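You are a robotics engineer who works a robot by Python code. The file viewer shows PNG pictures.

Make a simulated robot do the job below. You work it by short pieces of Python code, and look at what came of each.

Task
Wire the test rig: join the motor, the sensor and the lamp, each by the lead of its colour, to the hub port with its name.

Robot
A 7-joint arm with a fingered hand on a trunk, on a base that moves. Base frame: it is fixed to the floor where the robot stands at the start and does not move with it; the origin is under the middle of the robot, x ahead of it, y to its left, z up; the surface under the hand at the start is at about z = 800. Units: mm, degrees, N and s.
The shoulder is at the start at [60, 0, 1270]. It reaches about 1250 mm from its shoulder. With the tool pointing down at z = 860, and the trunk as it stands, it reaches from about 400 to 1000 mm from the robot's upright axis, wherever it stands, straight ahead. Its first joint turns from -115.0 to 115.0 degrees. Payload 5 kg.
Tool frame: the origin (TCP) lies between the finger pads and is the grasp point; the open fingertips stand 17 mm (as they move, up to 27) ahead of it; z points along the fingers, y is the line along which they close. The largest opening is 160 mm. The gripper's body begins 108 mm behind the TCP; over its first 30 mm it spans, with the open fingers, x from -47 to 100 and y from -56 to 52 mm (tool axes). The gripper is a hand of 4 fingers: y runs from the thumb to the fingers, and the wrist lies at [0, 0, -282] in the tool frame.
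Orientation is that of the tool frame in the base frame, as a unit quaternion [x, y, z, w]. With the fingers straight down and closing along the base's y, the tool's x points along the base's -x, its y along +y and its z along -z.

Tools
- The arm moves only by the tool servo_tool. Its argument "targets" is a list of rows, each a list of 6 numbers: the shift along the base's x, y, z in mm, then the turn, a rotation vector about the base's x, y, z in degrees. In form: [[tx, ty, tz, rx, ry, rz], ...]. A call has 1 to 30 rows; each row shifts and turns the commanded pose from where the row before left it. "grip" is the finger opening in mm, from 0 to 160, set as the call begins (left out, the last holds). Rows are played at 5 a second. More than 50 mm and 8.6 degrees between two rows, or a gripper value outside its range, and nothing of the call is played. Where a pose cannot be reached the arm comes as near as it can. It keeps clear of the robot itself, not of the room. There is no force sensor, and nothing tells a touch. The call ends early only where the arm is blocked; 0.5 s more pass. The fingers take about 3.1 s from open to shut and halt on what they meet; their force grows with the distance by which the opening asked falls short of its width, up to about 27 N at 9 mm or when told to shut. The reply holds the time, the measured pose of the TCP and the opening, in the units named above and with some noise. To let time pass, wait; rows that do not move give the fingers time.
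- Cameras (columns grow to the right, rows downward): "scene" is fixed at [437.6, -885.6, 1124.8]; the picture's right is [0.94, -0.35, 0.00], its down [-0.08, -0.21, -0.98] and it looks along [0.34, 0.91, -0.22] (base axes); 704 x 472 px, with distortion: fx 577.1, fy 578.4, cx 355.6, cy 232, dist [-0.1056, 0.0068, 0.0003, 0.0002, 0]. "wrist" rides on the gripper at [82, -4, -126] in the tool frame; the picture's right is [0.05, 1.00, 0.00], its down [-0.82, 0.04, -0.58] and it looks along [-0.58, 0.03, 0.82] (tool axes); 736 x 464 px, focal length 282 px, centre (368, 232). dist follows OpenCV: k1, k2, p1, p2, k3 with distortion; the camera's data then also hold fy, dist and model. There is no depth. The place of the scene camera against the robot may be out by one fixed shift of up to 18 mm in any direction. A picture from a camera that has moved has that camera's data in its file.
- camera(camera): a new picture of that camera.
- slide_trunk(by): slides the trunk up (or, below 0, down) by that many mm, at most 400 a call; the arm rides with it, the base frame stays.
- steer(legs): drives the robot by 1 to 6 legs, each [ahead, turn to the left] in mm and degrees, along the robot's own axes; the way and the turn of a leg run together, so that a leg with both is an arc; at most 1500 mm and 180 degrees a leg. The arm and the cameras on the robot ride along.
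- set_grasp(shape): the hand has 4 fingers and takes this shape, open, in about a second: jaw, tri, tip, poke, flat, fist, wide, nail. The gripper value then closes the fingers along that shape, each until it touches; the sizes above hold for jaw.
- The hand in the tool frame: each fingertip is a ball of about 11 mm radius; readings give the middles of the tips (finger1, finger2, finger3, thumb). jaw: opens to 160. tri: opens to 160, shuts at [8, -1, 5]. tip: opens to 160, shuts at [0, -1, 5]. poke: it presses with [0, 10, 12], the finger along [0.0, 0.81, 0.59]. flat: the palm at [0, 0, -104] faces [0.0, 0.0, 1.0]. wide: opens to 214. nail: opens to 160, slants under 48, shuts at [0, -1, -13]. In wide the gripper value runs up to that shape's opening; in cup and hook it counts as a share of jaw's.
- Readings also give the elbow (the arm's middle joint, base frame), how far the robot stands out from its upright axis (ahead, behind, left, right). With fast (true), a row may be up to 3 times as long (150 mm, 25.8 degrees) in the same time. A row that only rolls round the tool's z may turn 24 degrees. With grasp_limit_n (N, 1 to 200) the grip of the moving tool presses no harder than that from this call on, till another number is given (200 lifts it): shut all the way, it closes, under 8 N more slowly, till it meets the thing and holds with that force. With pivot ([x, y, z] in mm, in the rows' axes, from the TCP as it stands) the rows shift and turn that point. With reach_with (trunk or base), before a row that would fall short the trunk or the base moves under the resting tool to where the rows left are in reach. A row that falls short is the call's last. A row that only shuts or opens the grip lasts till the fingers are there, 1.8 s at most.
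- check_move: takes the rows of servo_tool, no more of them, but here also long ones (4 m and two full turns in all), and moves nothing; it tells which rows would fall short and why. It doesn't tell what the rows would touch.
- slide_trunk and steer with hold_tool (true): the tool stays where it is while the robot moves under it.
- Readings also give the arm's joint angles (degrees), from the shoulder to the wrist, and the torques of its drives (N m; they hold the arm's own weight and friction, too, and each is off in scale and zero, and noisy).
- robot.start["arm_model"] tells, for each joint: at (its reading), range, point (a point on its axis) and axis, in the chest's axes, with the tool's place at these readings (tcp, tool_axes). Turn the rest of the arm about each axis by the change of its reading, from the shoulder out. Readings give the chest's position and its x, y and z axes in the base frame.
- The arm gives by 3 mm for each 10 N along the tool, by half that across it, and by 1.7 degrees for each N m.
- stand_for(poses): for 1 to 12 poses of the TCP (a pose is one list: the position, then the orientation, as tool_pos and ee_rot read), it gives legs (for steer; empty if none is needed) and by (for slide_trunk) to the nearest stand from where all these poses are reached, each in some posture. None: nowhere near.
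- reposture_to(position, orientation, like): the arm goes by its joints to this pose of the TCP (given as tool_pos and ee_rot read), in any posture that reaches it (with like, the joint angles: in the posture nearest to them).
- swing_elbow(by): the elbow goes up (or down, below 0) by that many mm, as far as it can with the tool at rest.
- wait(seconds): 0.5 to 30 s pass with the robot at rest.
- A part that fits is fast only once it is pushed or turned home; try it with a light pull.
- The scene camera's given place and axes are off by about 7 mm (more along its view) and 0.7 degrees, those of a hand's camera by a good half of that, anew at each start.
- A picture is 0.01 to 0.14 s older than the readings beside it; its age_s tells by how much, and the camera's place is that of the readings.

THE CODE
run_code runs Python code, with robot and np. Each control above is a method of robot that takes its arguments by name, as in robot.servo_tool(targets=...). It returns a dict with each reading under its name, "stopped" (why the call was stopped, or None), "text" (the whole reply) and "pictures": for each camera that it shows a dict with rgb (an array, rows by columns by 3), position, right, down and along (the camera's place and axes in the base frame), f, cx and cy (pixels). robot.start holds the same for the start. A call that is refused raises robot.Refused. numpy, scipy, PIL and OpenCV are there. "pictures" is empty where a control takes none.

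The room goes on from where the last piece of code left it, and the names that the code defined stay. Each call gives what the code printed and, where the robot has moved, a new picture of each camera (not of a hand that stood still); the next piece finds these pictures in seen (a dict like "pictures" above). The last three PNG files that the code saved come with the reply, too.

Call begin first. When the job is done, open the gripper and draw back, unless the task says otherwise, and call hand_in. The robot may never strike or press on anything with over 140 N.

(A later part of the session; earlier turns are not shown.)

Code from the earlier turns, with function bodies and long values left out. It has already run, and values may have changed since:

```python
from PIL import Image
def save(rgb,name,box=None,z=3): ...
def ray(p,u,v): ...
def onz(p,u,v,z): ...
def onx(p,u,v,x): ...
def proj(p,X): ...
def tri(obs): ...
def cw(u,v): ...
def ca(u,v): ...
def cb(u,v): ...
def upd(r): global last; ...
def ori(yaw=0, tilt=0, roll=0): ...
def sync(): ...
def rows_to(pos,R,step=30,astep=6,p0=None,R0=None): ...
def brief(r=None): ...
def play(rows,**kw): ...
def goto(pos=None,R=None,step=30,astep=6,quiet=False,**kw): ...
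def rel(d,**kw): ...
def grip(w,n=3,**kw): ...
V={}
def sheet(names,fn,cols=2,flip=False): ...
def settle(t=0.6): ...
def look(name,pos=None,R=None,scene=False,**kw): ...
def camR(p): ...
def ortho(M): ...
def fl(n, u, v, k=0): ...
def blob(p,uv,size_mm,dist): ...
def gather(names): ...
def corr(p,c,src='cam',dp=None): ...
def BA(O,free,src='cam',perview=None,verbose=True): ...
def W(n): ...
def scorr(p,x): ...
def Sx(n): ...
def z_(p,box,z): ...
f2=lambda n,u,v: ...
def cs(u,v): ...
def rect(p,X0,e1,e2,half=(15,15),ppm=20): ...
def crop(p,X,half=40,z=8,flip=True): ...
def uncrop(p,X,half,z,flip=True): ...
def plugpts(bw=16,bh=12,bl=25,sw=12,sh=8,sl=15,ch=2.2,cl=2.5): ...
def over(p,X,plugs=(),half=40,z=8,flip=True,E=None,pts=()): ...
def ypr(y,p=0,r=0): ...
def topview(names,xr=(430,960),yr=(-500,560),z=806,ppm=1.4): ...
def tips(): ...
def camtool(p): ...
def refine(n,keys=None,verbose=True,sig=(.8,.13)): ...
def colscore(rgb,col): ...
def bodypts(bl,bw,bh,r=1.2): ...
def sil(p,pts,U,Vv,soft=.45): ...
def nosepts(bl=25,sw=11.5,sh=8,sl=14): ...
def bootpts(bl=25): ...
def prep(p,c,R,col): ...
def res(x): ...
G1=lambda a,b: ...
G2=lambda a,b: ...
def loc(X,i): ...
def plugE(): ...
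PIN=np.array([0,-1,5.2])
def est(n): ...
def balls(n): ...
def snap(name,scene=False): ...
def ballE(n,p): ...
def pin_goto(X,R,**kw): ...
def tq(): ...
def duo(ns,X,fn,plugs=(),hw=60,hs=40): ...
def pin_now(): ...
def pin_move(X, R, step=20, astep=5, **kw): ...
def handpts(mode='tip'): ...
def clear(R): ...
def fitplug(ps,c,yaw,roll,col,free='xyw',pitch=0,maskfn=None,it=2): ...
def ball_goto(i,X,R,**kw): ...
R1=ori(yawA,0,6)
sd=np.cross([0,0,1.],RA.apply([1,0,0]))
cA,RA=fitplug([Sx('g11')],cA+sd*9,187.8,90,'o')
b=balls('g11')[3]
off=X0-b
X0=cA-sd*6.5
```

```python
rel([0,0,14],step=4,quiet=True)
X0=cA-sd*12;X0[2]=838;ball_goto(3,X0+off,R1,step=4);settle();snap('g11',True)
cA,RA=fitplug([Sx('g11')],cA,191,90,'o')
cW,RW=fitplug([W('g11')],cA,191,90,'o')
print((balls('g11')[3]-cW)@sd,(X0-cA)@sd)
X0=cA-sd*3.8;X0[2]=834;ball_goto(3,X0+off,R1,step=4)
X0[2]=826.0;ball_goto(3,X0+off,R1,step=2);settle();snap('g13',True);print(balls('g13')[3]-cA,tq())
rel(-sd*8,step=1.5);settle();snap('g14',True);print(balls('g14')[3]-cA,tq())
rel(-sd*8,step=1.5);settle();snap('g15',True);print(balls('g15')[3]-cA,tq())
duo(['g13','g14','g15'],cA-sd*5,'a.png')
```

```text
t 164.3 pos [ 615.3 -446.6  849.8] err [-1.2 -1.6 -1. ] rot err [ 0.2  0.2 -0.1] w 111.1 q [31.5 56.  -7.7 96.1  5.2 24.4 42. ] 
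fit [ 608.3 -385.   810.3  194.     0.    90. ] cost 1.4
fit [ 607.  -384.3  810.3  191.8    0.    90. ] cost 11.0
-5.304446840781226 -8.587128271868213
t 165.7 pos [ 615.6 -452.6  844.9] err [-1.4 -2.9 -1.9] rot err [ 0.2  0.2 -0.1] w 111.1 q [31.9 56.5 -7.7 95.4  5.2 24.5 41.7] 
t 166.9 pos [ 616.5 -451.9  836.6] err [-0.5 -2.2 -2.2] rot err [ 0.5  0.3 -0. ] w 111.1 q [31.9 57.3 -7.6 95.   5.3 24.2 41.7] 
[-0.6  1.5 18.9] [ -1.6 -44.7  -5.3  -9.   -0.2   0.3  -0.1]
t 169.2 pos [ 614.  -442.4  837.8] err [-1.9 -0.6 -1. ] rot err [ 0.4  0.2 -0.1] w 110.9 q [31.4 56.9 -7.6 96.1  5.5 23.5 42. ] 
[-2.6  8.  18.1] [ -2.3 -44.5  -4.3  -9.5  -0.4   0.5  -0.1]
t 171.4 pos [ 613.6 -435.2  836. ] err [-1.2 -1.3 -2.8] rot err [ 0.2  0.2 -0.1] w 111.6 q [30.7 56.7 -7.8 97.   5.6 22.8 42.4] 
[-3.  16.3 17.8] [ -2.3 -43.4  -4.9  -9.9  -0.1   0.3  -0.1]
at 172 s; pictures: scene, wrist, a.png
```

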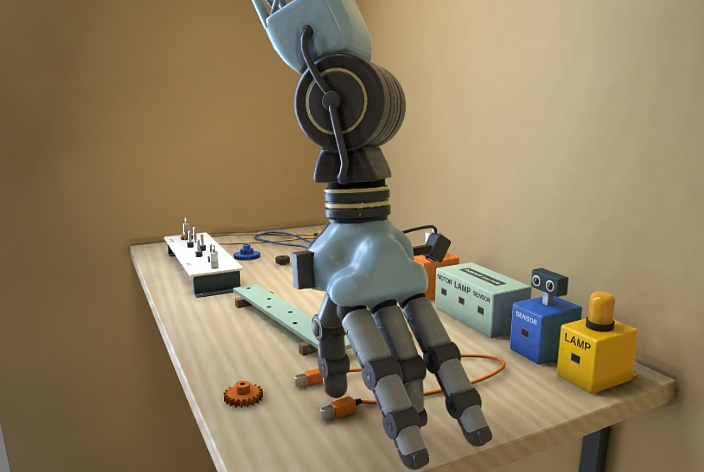

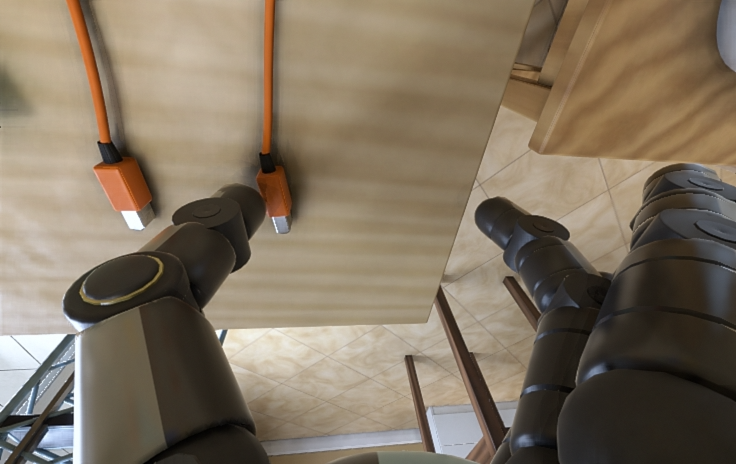

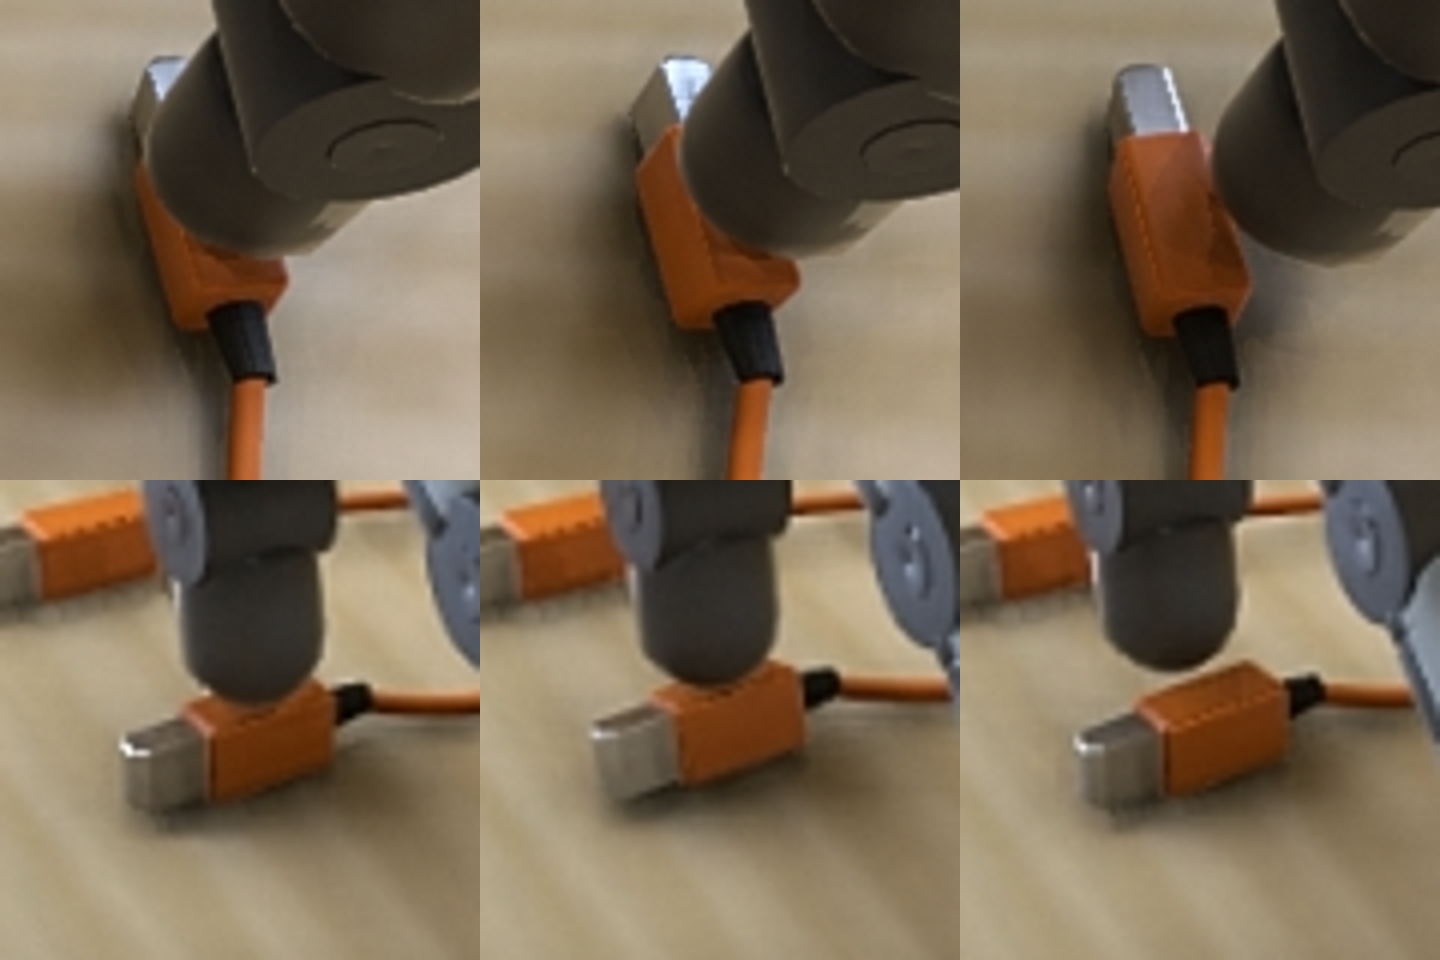

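```python
rel([0,0,25],step=6,quiet=True)
Rg=ori(-168,10,2)
grip(22,5)
pin_move([608,-385,845],Rg);settle();snap('h0',True);refine('h0')
cA,RA=fitplug([W('h0')],cA,191,90,'o')
def pin_est(n):
    t,R=est(n);return t+R.apply(PIN)
off=pin_now()-pin_est('h0');print(off)
pin_move(np.r_[cA[:2],814.5]+off,None,step=5);settle();print(tq())
grip(5,5);settle();print(last['fingertips'])
rel([0,0,30],step=8);settle();snap('h1',True);print(last['fingertips'])
r=robot.check_move(targets=rows_to([612,-340,930],ori(-173,10,90),50,8));print(r['text'])
```

```text
t 176.4 pos [ 614.7 -435.4  862.1] err [-0.1 -1.5 -1.7] rot err [ 0.2  0.2 -0.1] w 23.4 q [30.5 54.3 -8.1 97.7  5.6 24.5 42.2] 
t 177.5 pos [ 606.8 -387.1  847.4] err [-2.3 -1.5 -2.8] rot err [0.  0.4 0. ] w 23.4 q [ 23.2  57.3 -11.8  94.8   2.9  34.8  45.4] 
h0 ['h0'] [-0.05, -0.16, -0.11, -0.01, 0.0, 0.01] res 0.0
fit [ 608.3 -383.   810.3  193.8    0.    90. ] cost 3.1
[0.2 1.7 1.5]
t 179.7 pos [ 609.5 -384.5  820.1] err [-0.  -2.5 -1. ] rot err [0.3 0.3 0. ] w 23.4 q [ 23.2  59.9 -11.5  93.7   3.3  33.4  45.5] 
[ -0.6 -42.5  -5.9  -9.2  -0.    0.3  -0.1]
t 182.5 pos [ 608.4 -382.9  820.6] err [-1.1 -0.9 -0.5] rot err [0.3 0.2 0.1] w 9.9 q [ 23.2  59.9 -11.5  93.7   3.3  33.4  45.5] 
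[[30.2, 93.6, 4.7], [0.5, 15.6, 5.8], [-29.1, 94.4, 4.7], [0.4, -16.8, 3.1]]
t 184.4 pos [ 607.9 -383.1  849.9] err [-1.6 -1.1 -1.2] rot err [0.2 0.1 0.1] w 10.5 q [ 22.9  57.  -11.9  95.2   3.2  34.8  45.3] 
[[30.6, 94.9, 5.0], [0.5, 15.6, 5.8], [-30.0, 94.5, 3.1], [0.6, -16.8, 4.1]]
every row is in reach
fingertips at the last pose, as now bent (base frame): [[641.0, -349.0, 1024.0], [611.0, -348.0, 944.0], [581.0, -344.0, 1023.0], [611.0, -346.0, 912.0]]
at 185 s; pictures: scene, wrist
```

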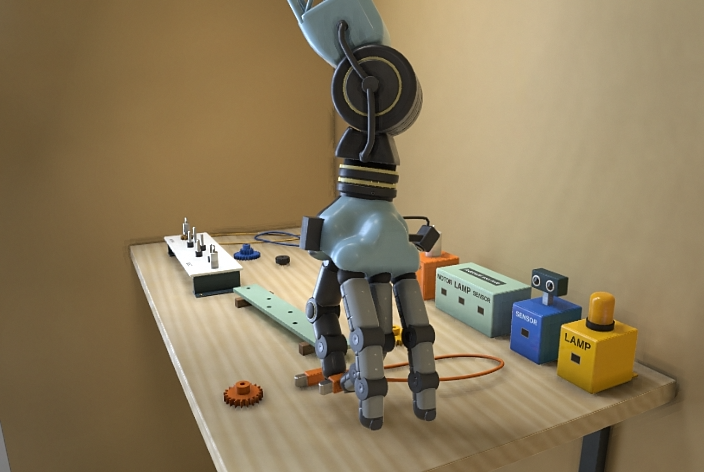

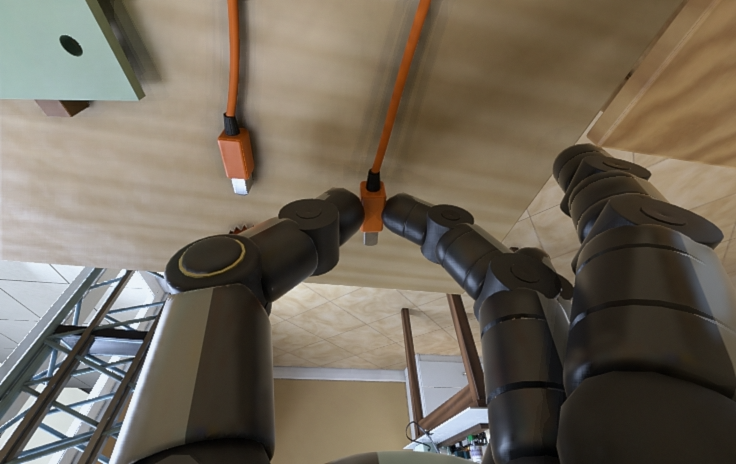

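```python
pin_move([612,-370,900],ori(-173,10,30))
pin_move([615,-340,925],ori(-173,10,60));settle();snap('h2',True)
pin_move([615,-320,930],ori(-173,10,90));settle();snap('h3',True);print(last['fingertips'])
def scenes(ns,box,fn,z=2.5,cols=2):
    ims=[np.array(Image.fromarray(V['s_'+n]['rgb']).crop(box).resize((int((box[2]-box[0])*z),int((box[3]-box[1])*z)),Image.LANCZOS)) for n in ns]
    while len(ims)%cols: ims.append(np.zeros_like(ims[0]))
    Image.fromarray(np.vstack([np.hstack(ims[i:i+cols]) for i in range(0,len(ims),cols)])).save(fn)
scenes(['h2','h3'],(260,230,540,430),'a.png',3)
```

```text
t 186.7 pos [ 611.5 -369.3  903.9] err [-1.2 -1.1 -1. ] rot err [ 0.5  0.2 -0.1] w 10.0 q [ -7.4  58.5 -37.5 107.2   0.7  19.9  70.9] 
t 188.6 pos [ 613.9 -336.7  925.9] err [-1.5 -0.7 -2.5] rot err [ 0.2  0.5 -0.2] w 10.8 q [-36.7  82.8 -58.7 110.7   3.5  18.6  95.8] 
t 192.5 pos [ 615.3 -315.9  928.6] err [ 0.  -1.1 -2.4] rot err [ 0.3 -0.1 -0.2] w 10.3 q [-46.9 104.  -61.3 103.3 -13.7  36.1 131.7] 
[[29.6, 93.9, 3.7], [-0.4, 13.6, 5.9], [-29.9, 94.2, 4.9], [0.2, -17.2, 4.2]]
at 193 s; pictures: scene, wrist, a.png
```

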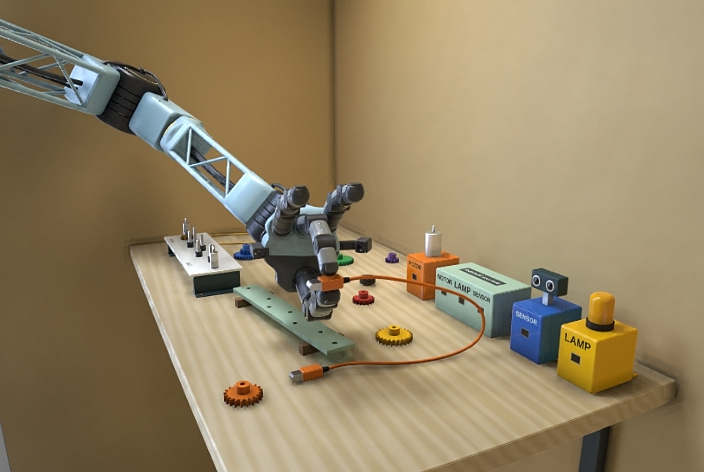

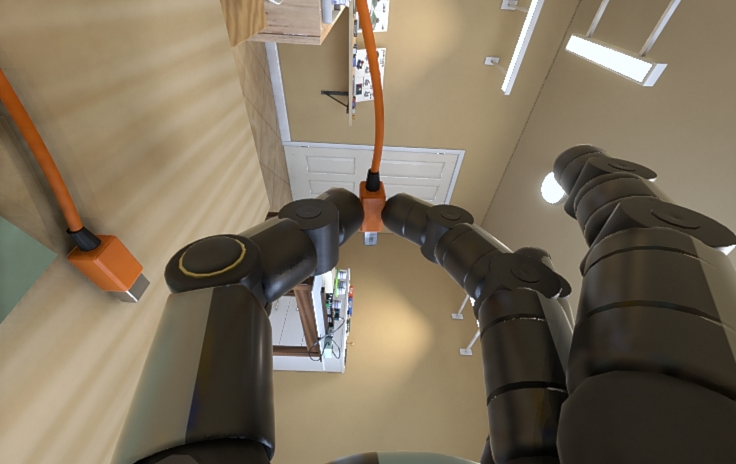

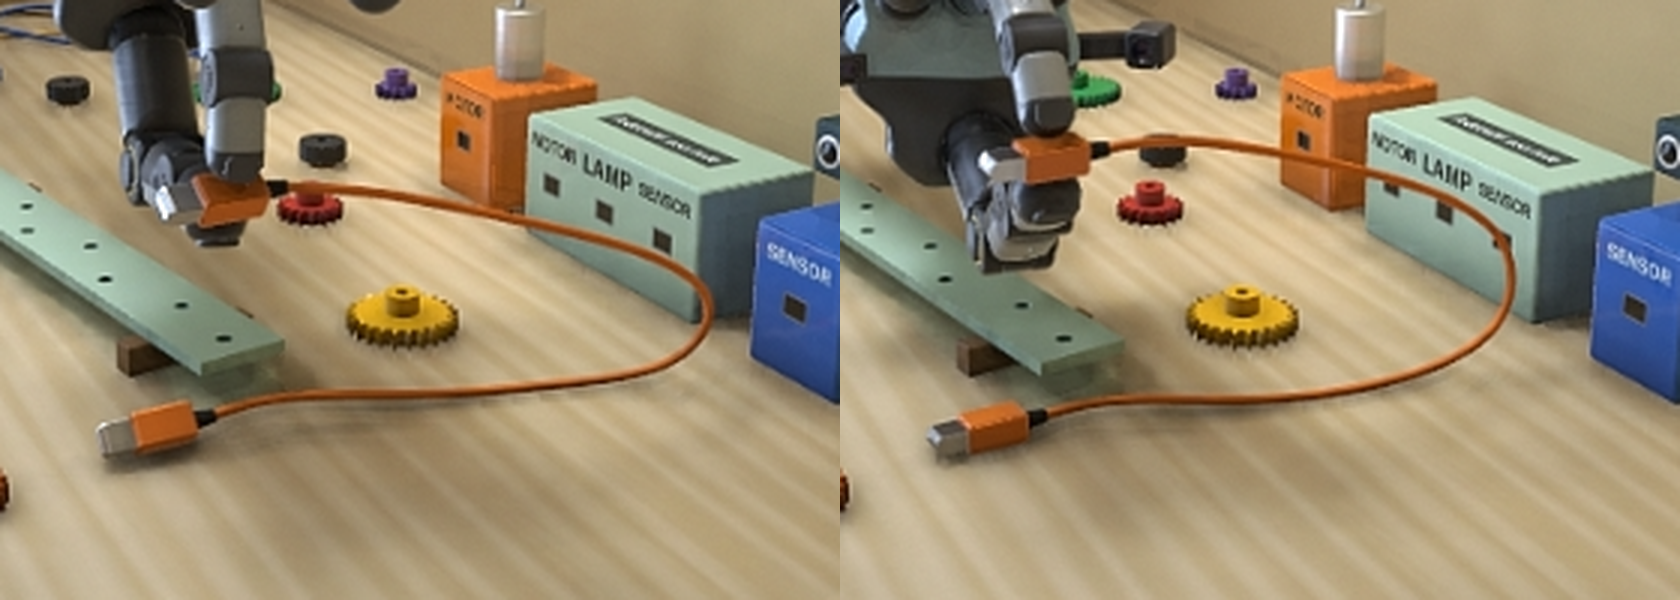

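```python
pin_move([615,-330,905],ori(-173,10,70));settle();snap('h4',True)
pin_move([615,-345,875],ori(-173,10,45));settle();snap('h5',True)
pin_move([612,-360,850],ori(-173,10,22));settle();snap('h6',True)
pin_move([610,-375,830],ori(-173,10,2));settle();snap('h7',True)
scenes(['h4','h5','h6','h7'],(260,260,540,430),'a.png',3)
```

```text
t 194.5 pos [ 615.5 -327.3  905.5] err [ 0.1 -1.8 -2.2] rot err [0.3 0.3 0.1] w 10.3 q [-39.5  89.3 -56.6 108.  -14.5  23.2 121.3] 
t 197.0 pos [ 614.7 -345.7  877.1] err [-0.8 -3.7 -2.2] rot err [ 0.2  0.2 -0.2] w 9.9 q [-20.6  69.4 -43.5 108.8 -18.9  16.1 105.3] 
t 199.3 pos [ 613.3 -360.7  853.7] err [ 0.5 -1.8 -1.4] rot err [ 0.4 -0.   0.3] w 9.8 q [  8.   56.7 -19.8 104.1 -20.2  21.7  84.5] 
t 201.5 pos [ 610.  -377.9  832.6] err [-1.  -2.2 -2.6] rot err [0.4 0.  0.2] w 9.4 q [ 31.6  58.    0.3  94.2 -13.4  35.4  63.1]
at 202 s; pictures: scene, wrist, a.png
```

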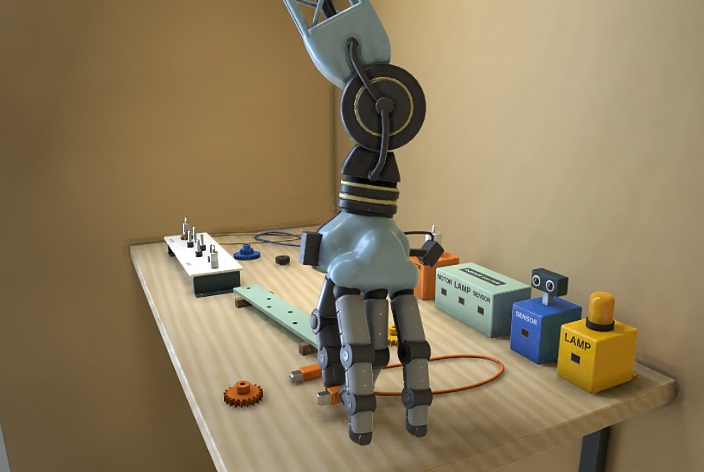

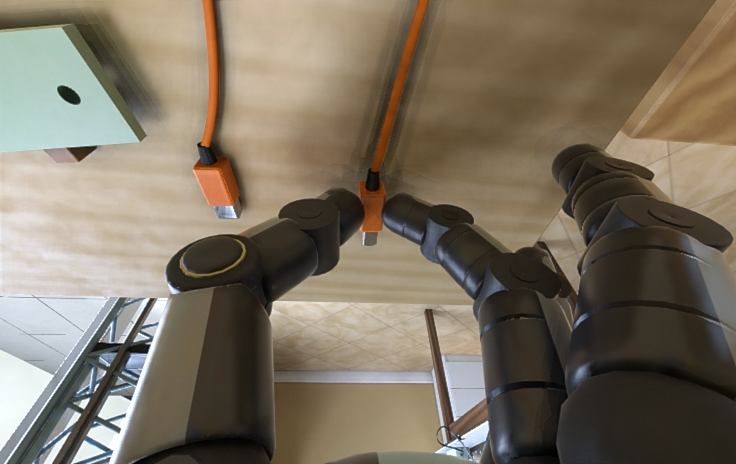

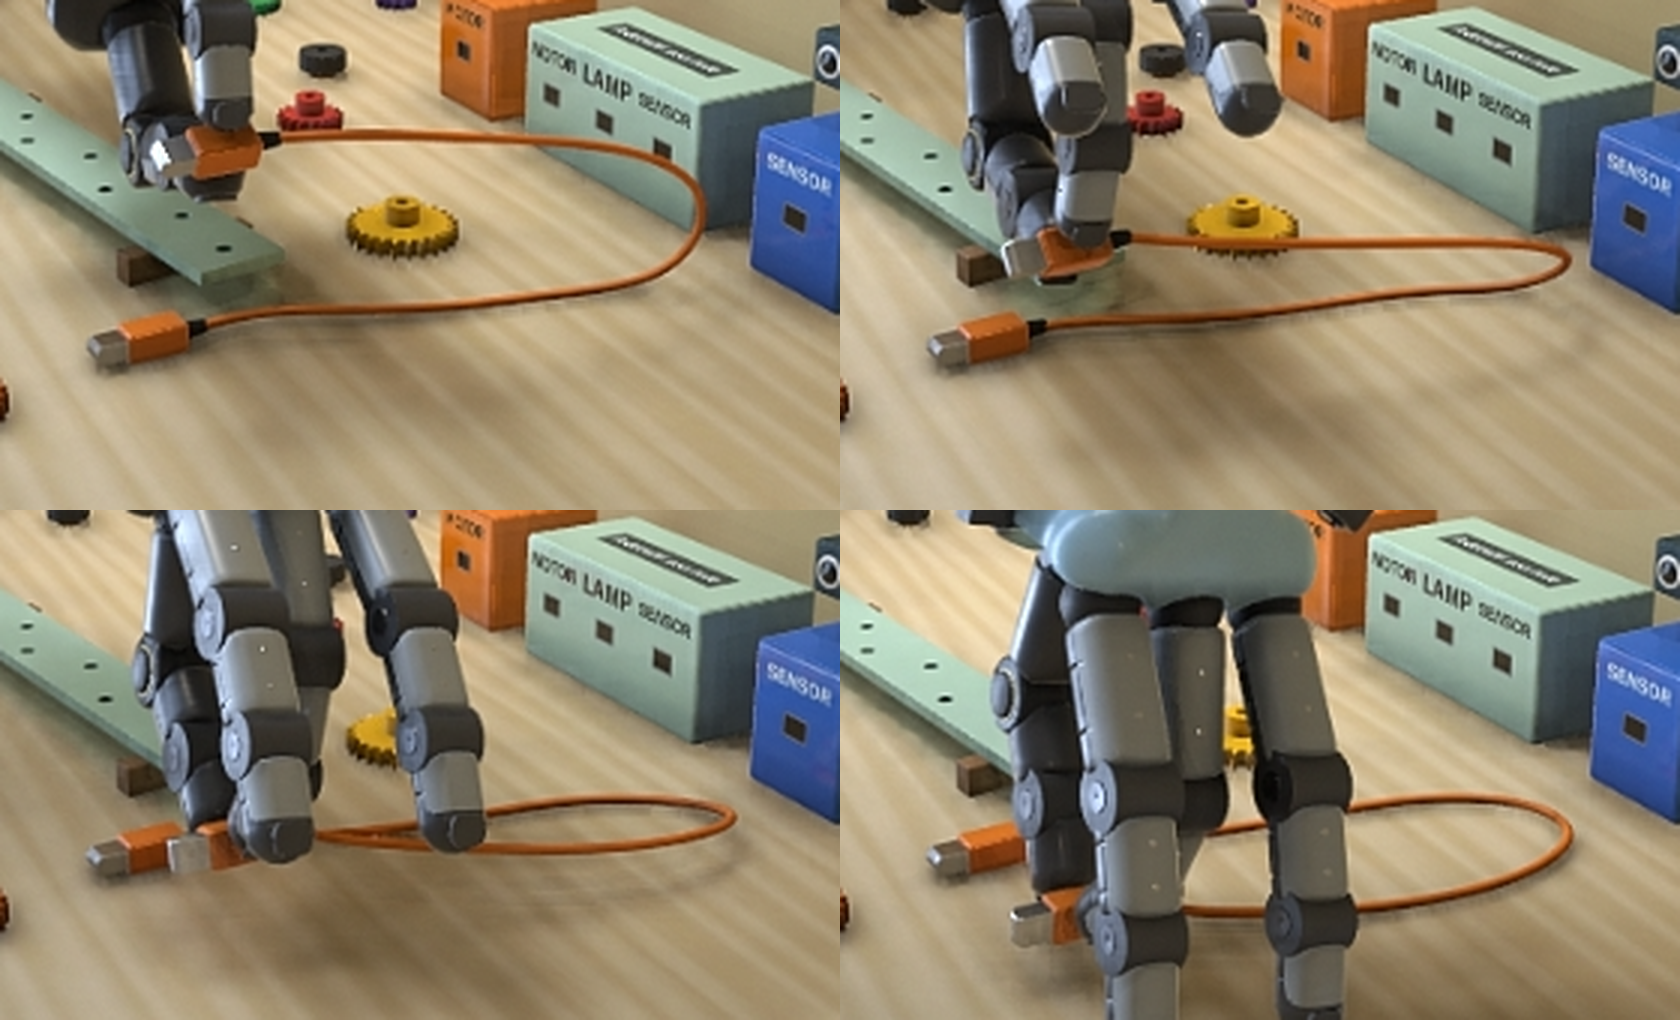

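```python
pin_move([610,-378,816.5],None,step=5)
grip(24,4)
rel([0,0,45],step=10);settle();snap('i0',True);refine('i0')
for g in [12,7,3,0,14]:
    play([[0]*6]*5,grip=g);settle(1);print(g,last['width'],last['fingertips'])
grip(24,4)
pin_move([612,-330,875],ori(-173,0,0));settle();snap('i1',True);refine('i1')
cB,RB=fitplug([W('i1'),Sx('i1')],[598,-303,809.3],187,0,'o','xyzw')
cA,RA=fitplug([W('i1')],[608,-378,810.3],187,90,'o')
duo(['i1'],cB,'a.png',[(cB,RB)],40,30)
```

```text
t 203.1 pos [ 608.3 -380.2  820.9] err [-2.7 -1.5 -0.8] rot err [0.4 0.  0. ] w 9.9 q [ 32.1  59.2   0.7  93.6 -14.2  34.9  63.5] 
t 205.2 pos [ 608.3 -380.1  821.3] err [-2.7 -1.4 -0.4] rot err [ 0.6 -0.1  0.2] w 25.0 q [ 32.2  59.2   0.8  93.6 -14.1  35.   63.3] 
t 206.6 pos [ 610.  -381.7  866.9] err [-1.  -3.   0.2] rot err [0.3 0.  0.2] w 23.9 q [ 32.2  54.9   0.8  95.1 -13.4  37.5  62.4] 
i0 ['h0'] [0.08, -0.18, -0.16, -0.02, -0.01, 0.0] res 0.01
12 11.9 [[29.9, 125.4, -14.7], [0.4, 15.3, 6.2], [-29.6, 124.8, -15.0], [0.1, -17.0, 3.6]]
7 7.9 [[29.9, 125.4, -14.7], [0.3, 13.6, 6.3], [-30.0, 123.2, -15.1], [0.3, -17.2, 4.0]]
3 0.2 [[29.6, 94.3, 4.4], [0.0, 7.1, 5.9], [-30.0, 95.0, 4.0], [-0.2, -10.3, 3.8]]
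0 0.2 [[30.0, 93.7, 5.4], [0.0, 7.1, 5.9], [-30.2, 94.1, 5.6], [-0.2, -10.3, 3.8]]
14 13.6 [[29.8, 124.1, -14.1], [0.6, 17.2, 5.6], [-29.8, 123.9, -14.7], [0.3, -20.0, 3.6]]
t 221.6 pos [ 609.8 -381.8  866.4] err [-1.2 -3.1 -0.3] rot err [0.3 0.1 0.2] w 23.4 q [ 32.2  55.    0.8  95.  -13.4  37.6  62.4] 
t 222.7 pos [ 609.6 -333.5  880.1] err [-2.5 -2.5 -0.1] rot err [0.2 0.1 0.3] w 23.4 q [ 36.3  49.9   6.4 105.  -11.   25.9  60.6] 
i1 ['h0', 'h1', 'h2', 'h3'] [1.5, -1.5, 0.54, 0.03, -0.06, -0.15] res 0.09
fit [ 600.1 -292.7  809.1  185.     0.     0. ] cost 35.1
fit [ 606.3 -380.1  810.3  188.2    0.    90. ] cost 4.3
at 223 s; pictures: scene, wrist, a.png
```

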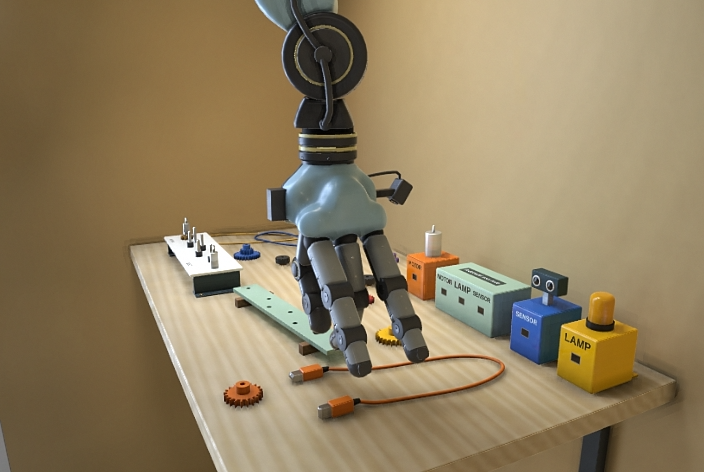

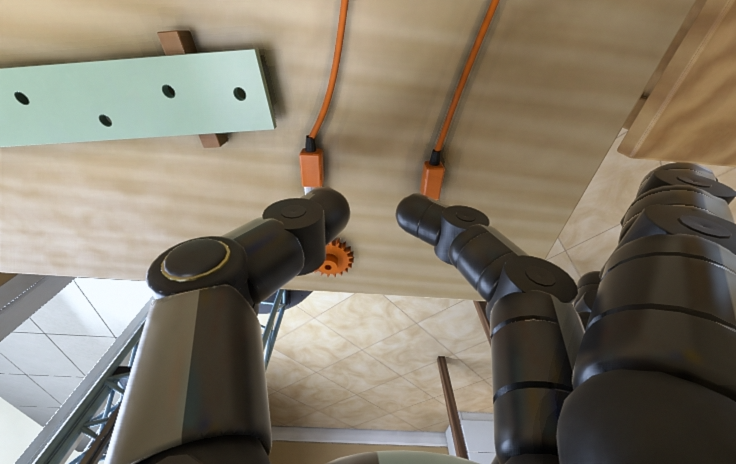

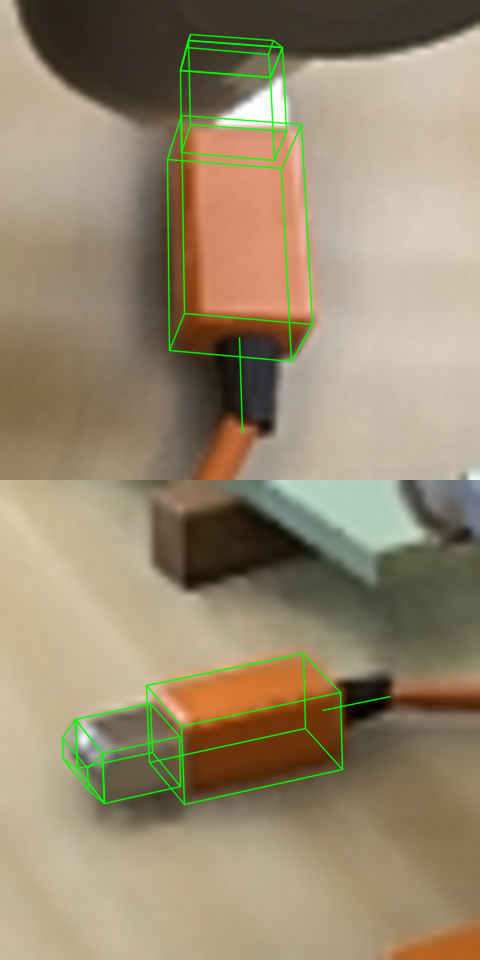

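```python
grip(110,6);settle();FT=np.array(last['fingertips'])
def side(R): 
    h=R.apply([1,0,0]);h[2]=0;h/=np.linalg.norm(h);return h,np.cross([0,0,1.],h)
hA,sd=side(RA);R1=ori(RA.as_euler('ZYX',degrees=True)[0],0,6)
X0=cA-sd*5;X0[2]=850;ball_goto(3,X0,R1);X0[2]=838;ball_goto(3,X0,R1,step=5);settle();snap('j0',True);refine('j0')
b=balls('j0')[3];off=X0-b;print(off,tq())
X0[2]=826.5;ball_goto(3,X0+off,R1,step=2);settle();snap('j1',True);print(tq())
rel(-sd*11,step=1.5);settle();snap('j2',True);print(tq())
rel(-sd*6+[0,0,-.7],step=1.5);rel(-sd*4+[0,0,-1.5],step=1.5);settle();snap('j3',True);print(tq())
duo(['j1','j2','j3'],cA-sd*5,'a.png')
```

```text
t 226.3 pos [ 609.3 -333.9  880.1] err [-2.8 -2.9 -0.1] rot err [0.3 0.1 0.1] w 108.3 q [ 36.4  50.    6.5 104.9 -10.9  26.1  60.5] 
t 228.2 pos [ 614.2 -443.9  860.3] err [-1.5 -3.8 -1.6] rot err [0.7 0.1 0.2] w 108.3 q [ 39.5  54.5   3.2  96.8 -14.8  25.7  57. ] 
t 229.2 pos [ 614.2 -443.   848.7] err [-1.5 -2.9 -1.2] rot err [0.5 0.1 0.2] w 108.3 q [ 39.   55.6   2.7  96.5 -14.8  24.7  57.4] 
j0 no landmarks
[ 1.4  2.2 -0.1] [ -2.4 -44.3  -2.4  -9.8  -0.2   0.2   0.1]
t 231.3 pos [ 615.9 -438.7  836.9] err [-1.2 -0.8 -1.5] rot err [0.5 0.1 0.2] w 108.6 q [ 38.5  56.6   2.4  96.3 -14.7  24.   57.6] 
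[ -2.5 -44.7  -2.9  -7.8  -0.4   0.2  -0. ]
t 233.9 pos [ 614.3 -429.   837.4] err [-1.3 -2.  -1. ] rot err [0.5 0.1 0.2] w 110.9 q [ 37.6  56.1   2.   97.6 -14.5  23.1  58.3] 
[ -1.6 -44.5  -2.2  -9.7  -0.3   0.1   0.1]
t 236.1 pos [ 612.8 -421.9  835.3] err [-1.9 -0.9 -2.4] rot err [0.5 0.1 0.2] w 110.9 q [ 37.   56.    1.8  98.3 -14.4  22.5  58.7] 
t 237.1 pos [ 611.3 -418.5  835.7] err [-2.8 -1.4 -0.5] rot err [0.5 0.1 0.2] w 110.9 q [ 36.7  55.8   1.6  98.8 -14.3  22.1  58.9] 
[ -2.1 -44.1  -2.3  -9.7  -0.2   0.4  -0.1]
at 238 s; pictures: scene, wrist, a.png
```

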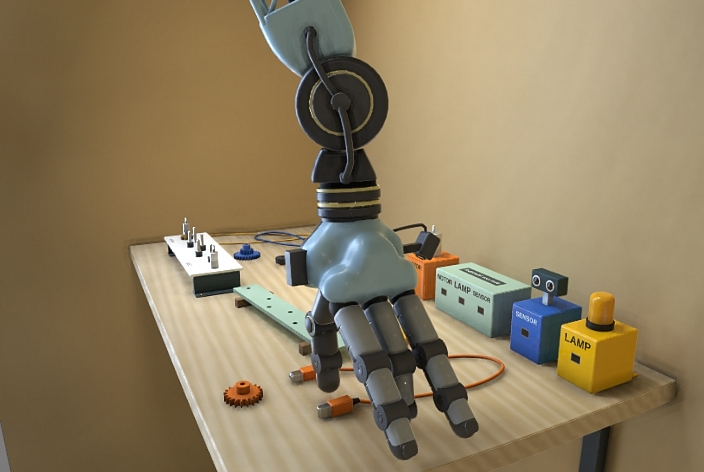

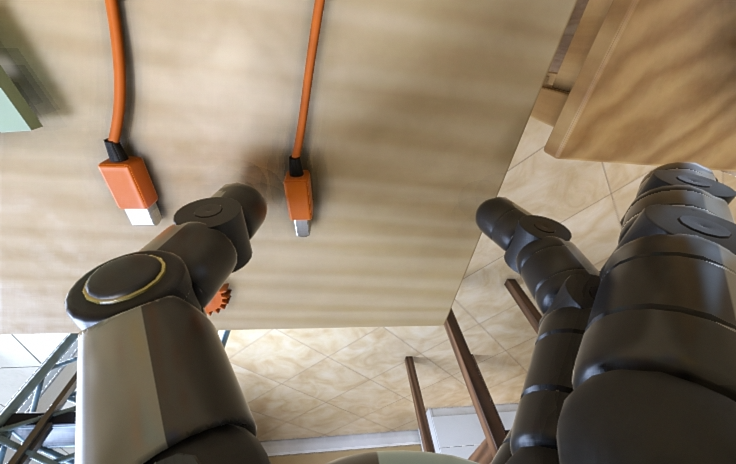

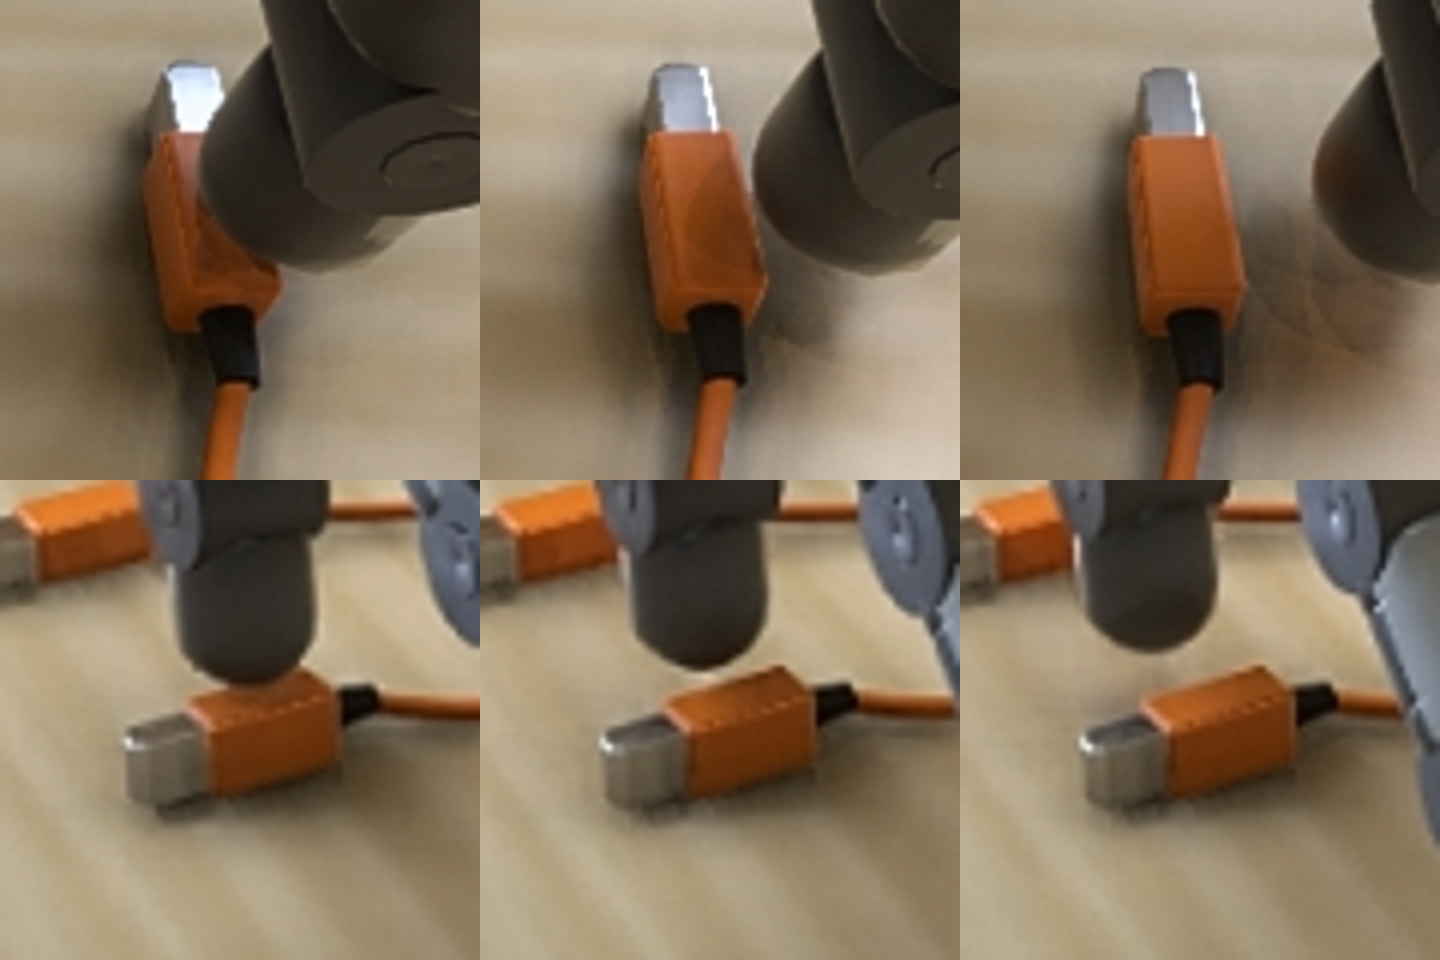

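```python
rel([0,0,10],step=4,quiet=True)
X0=cA-sd*3.5;X0[2]=835;ball_goto(3,X0+off,R1,step=5)
X0[2]=824.3;ball_goto(3,X0+off,R1,step=2);settle();snap('j1',True);print(tq())
rel(-sd*11,step=1.5);settle();snap('j2',True);print(tq())
rel(-sd*6+[0,0,-.3],step=1.5);settle();snap('j3',True);print(tq())
duo(['j1','j2','j3'],cA-sd*5,'a.png')
```

```text
t 240.1 pos [ 615.8 -441.5  844.9] err [-1.6 -2.1 -2. ] rot err [0.5 0.1 0.2] w 110.9 q [ 38.5  55.8   2.2  96.5 -14.   24.4  56.9] 
t 241.8 pos [ 615.4 -440.7  835.2] err [-2.  -1.3 -1. ] rot err [0.9 0.3 0.2] w 110.9 q [ 38.8  56.8   2.4  95.9 -13.9  24.3  56.5] 
[ -2.  -43.1  -2.7  -9.9   0.1   0.1  -0.2]
t 244.4 pos [ 613.4 -430.3  835.6] err [-2.4 -1.8 -0.6] rot err [0.8 0.2 0.2] w 111.4 q [ 37.9  56.3   2.1  97.3 -13.7  23.3  57.2] 
[ -3.3 -43.7  -3.5  -7.9  -0.4   0.2  -0.1]
t 246.5 pos [ 612.6 -423.6  834. ] err [-2.3 -1.1 -1.9] rot err [0.5 0.2 0.2] w 110.4 q [ 37.   56.1   1.5  98.2 -13.7  22.4  57.9] 
[ -2.  -45.3  -1.6  -8.7  -0.2   0.3  -0.2]
at 247 s; pictures: scene, wrist, a.png
```

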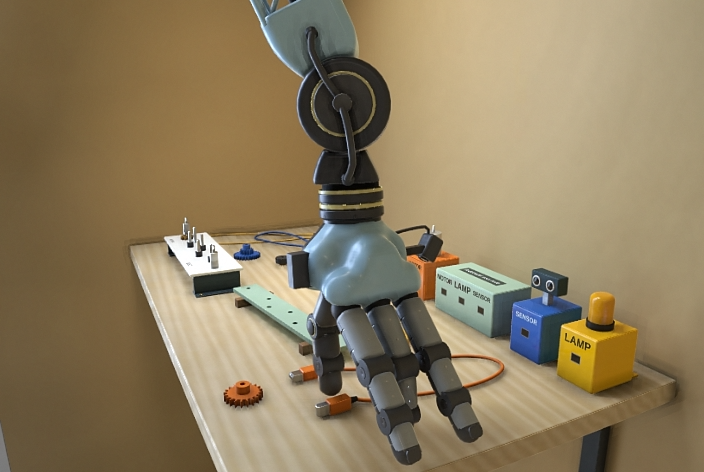

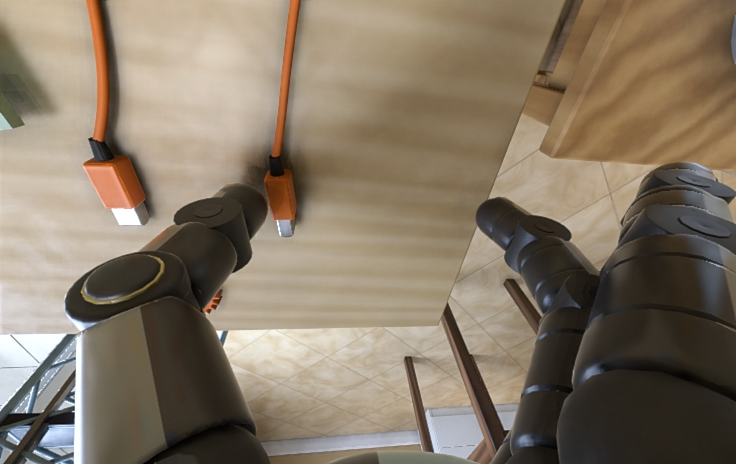

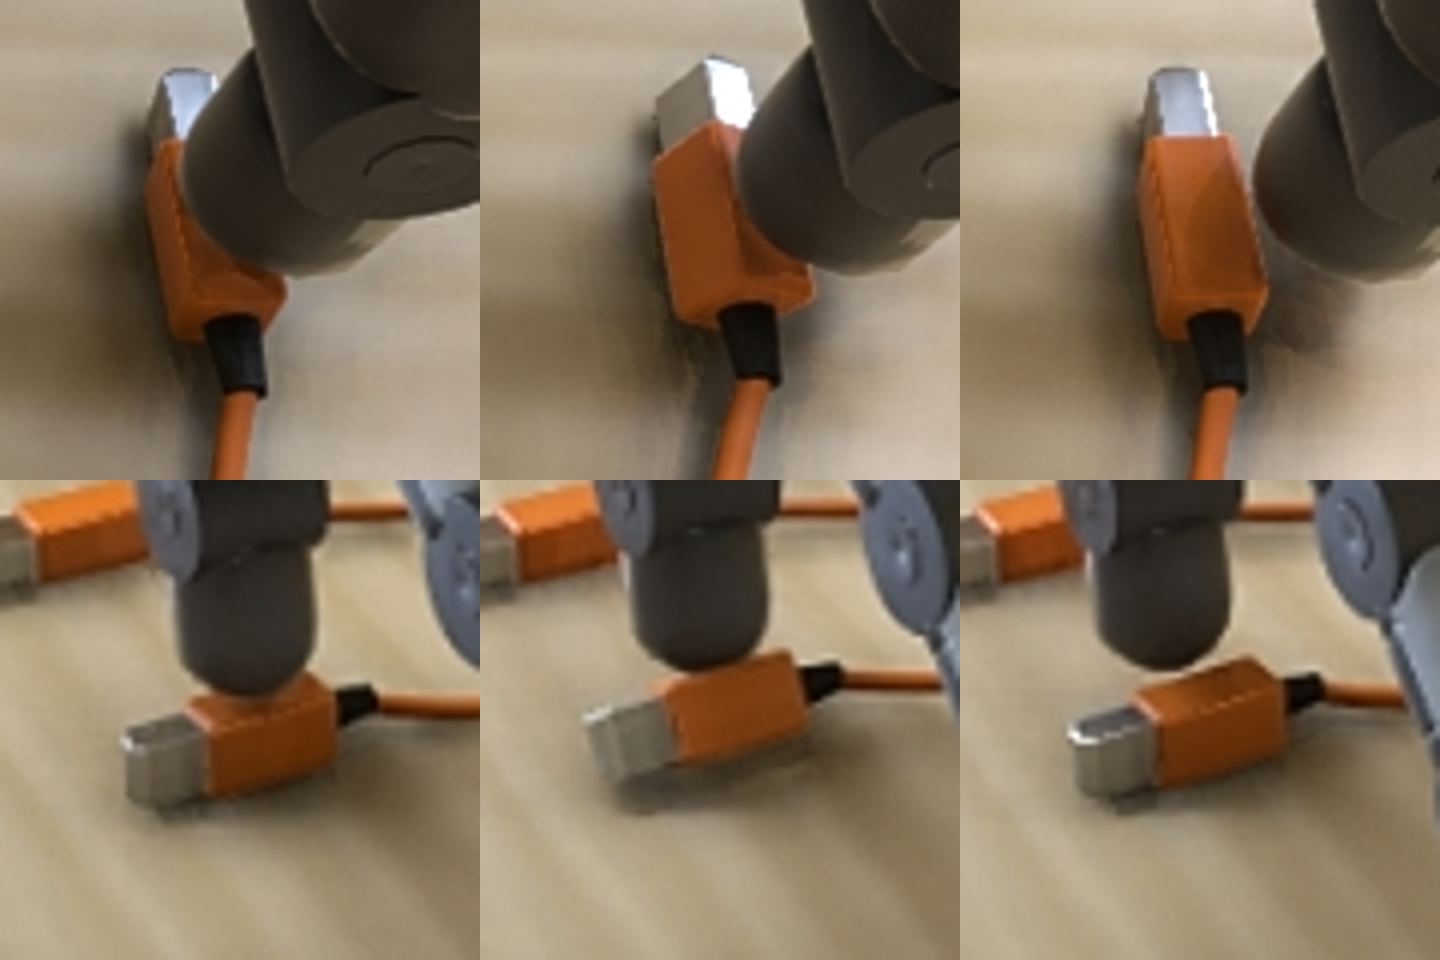

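```python
rel([0,0,25],step=6,quiet=True)
grip(40,5);settle();FT=np.array(last['fingertips'])
R1=ori(188,0,0)
X0=cA+sd*20;X0[2]=838;ball_goto(1,X0,R1,step=10);settle();snap('k0',True);refine('k0')
cA,RA=fitplug([W('k0')],cA,188,90,'o');hA,sd=side(RA)
off=X0-balls('k0')[1];print(off)
X0=cA+sd*18.5;X0[2]=814.5;ball_goto(1,X0+off,R1,step=4);settle();snap('k1',True);print(tq(),(balls('k1')[1]-cA)@sd,balls('k1')[1][2])
rel(-sd*2,step=1)
rel(-sd*7+[0,0,6],step=1.5);settle();snap('k2',True)
rel(-sd*8+[0,0,4],step=1.5);settle();snap('k3',True)
duo(['k1','k2','k3'],cA-sd*3,'a.png')
```

```text
t 251.2 pos [ 612.7 -423.5  858.8] err [-2.2 -1.  -2.1] rot err [0.5 0.2 0.2] w 42.0 q [ 37.5  53.8   2.2  99.1 -14.3  23.9  58.2] 
t 253.5 pos [ 601.1 -370.9  842.8] err [-3.2 -1.5 -1.4] rot err [0.3 0.  0.1] w 42.0 q [ 39.2  54.3   6.1 101.9 -11.5  24.6  56.7] 
k0 ['h0', 'h1'] [1.22, -0.82, 0.14, 0.01, -0.05, -0.07] res 0.11
fit [ 606.1 -375.   810.3  190.4    0.    90. ] cost 2.8
[ 1.7 -0.5  1.9]
t 255.7 pos [ 604.6 -365.6  822.6] err [-1.7 -2.5  0. ] rot err [0.3 0.  0.1] w 42.0 q [ 38.7  56.5   6.2 101.2 -12.6  23.2  58.2] 
[ -2.3 -43.3  -2.   -7.8  -0.2   0.4   0.1] 19.526742661658197 816.8219771848491
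t 256.9 pos [ 602.9 -362.4  818.7] err [-3.1 -1.2 -3.9] rot err [0.3 0.  0.3] w 42.0 q [ 38.6  56.6   6.2 101.4 -12.6  22.9  58.3] 
t 258.5 pos [ 602.4 -356.4  826.8] err [-2.3 -2.1 -1.8] rot err [ 0.4 -0.1  0.1] w 42.0 q [ 38.1  55.6   6.1 102.4 -12.4  22.8  58.6] 
t 260.8 pos [ 600.3 -347.9  831.4] err [-3.  -1.5 -1.2] rot err [0.3 0.  0.3] w 41.8 q [ 37.5  54.9   6.  103.5 -12.1  22.5  59. ]
at 261 s; pictures: scene, wrist, a.png
```

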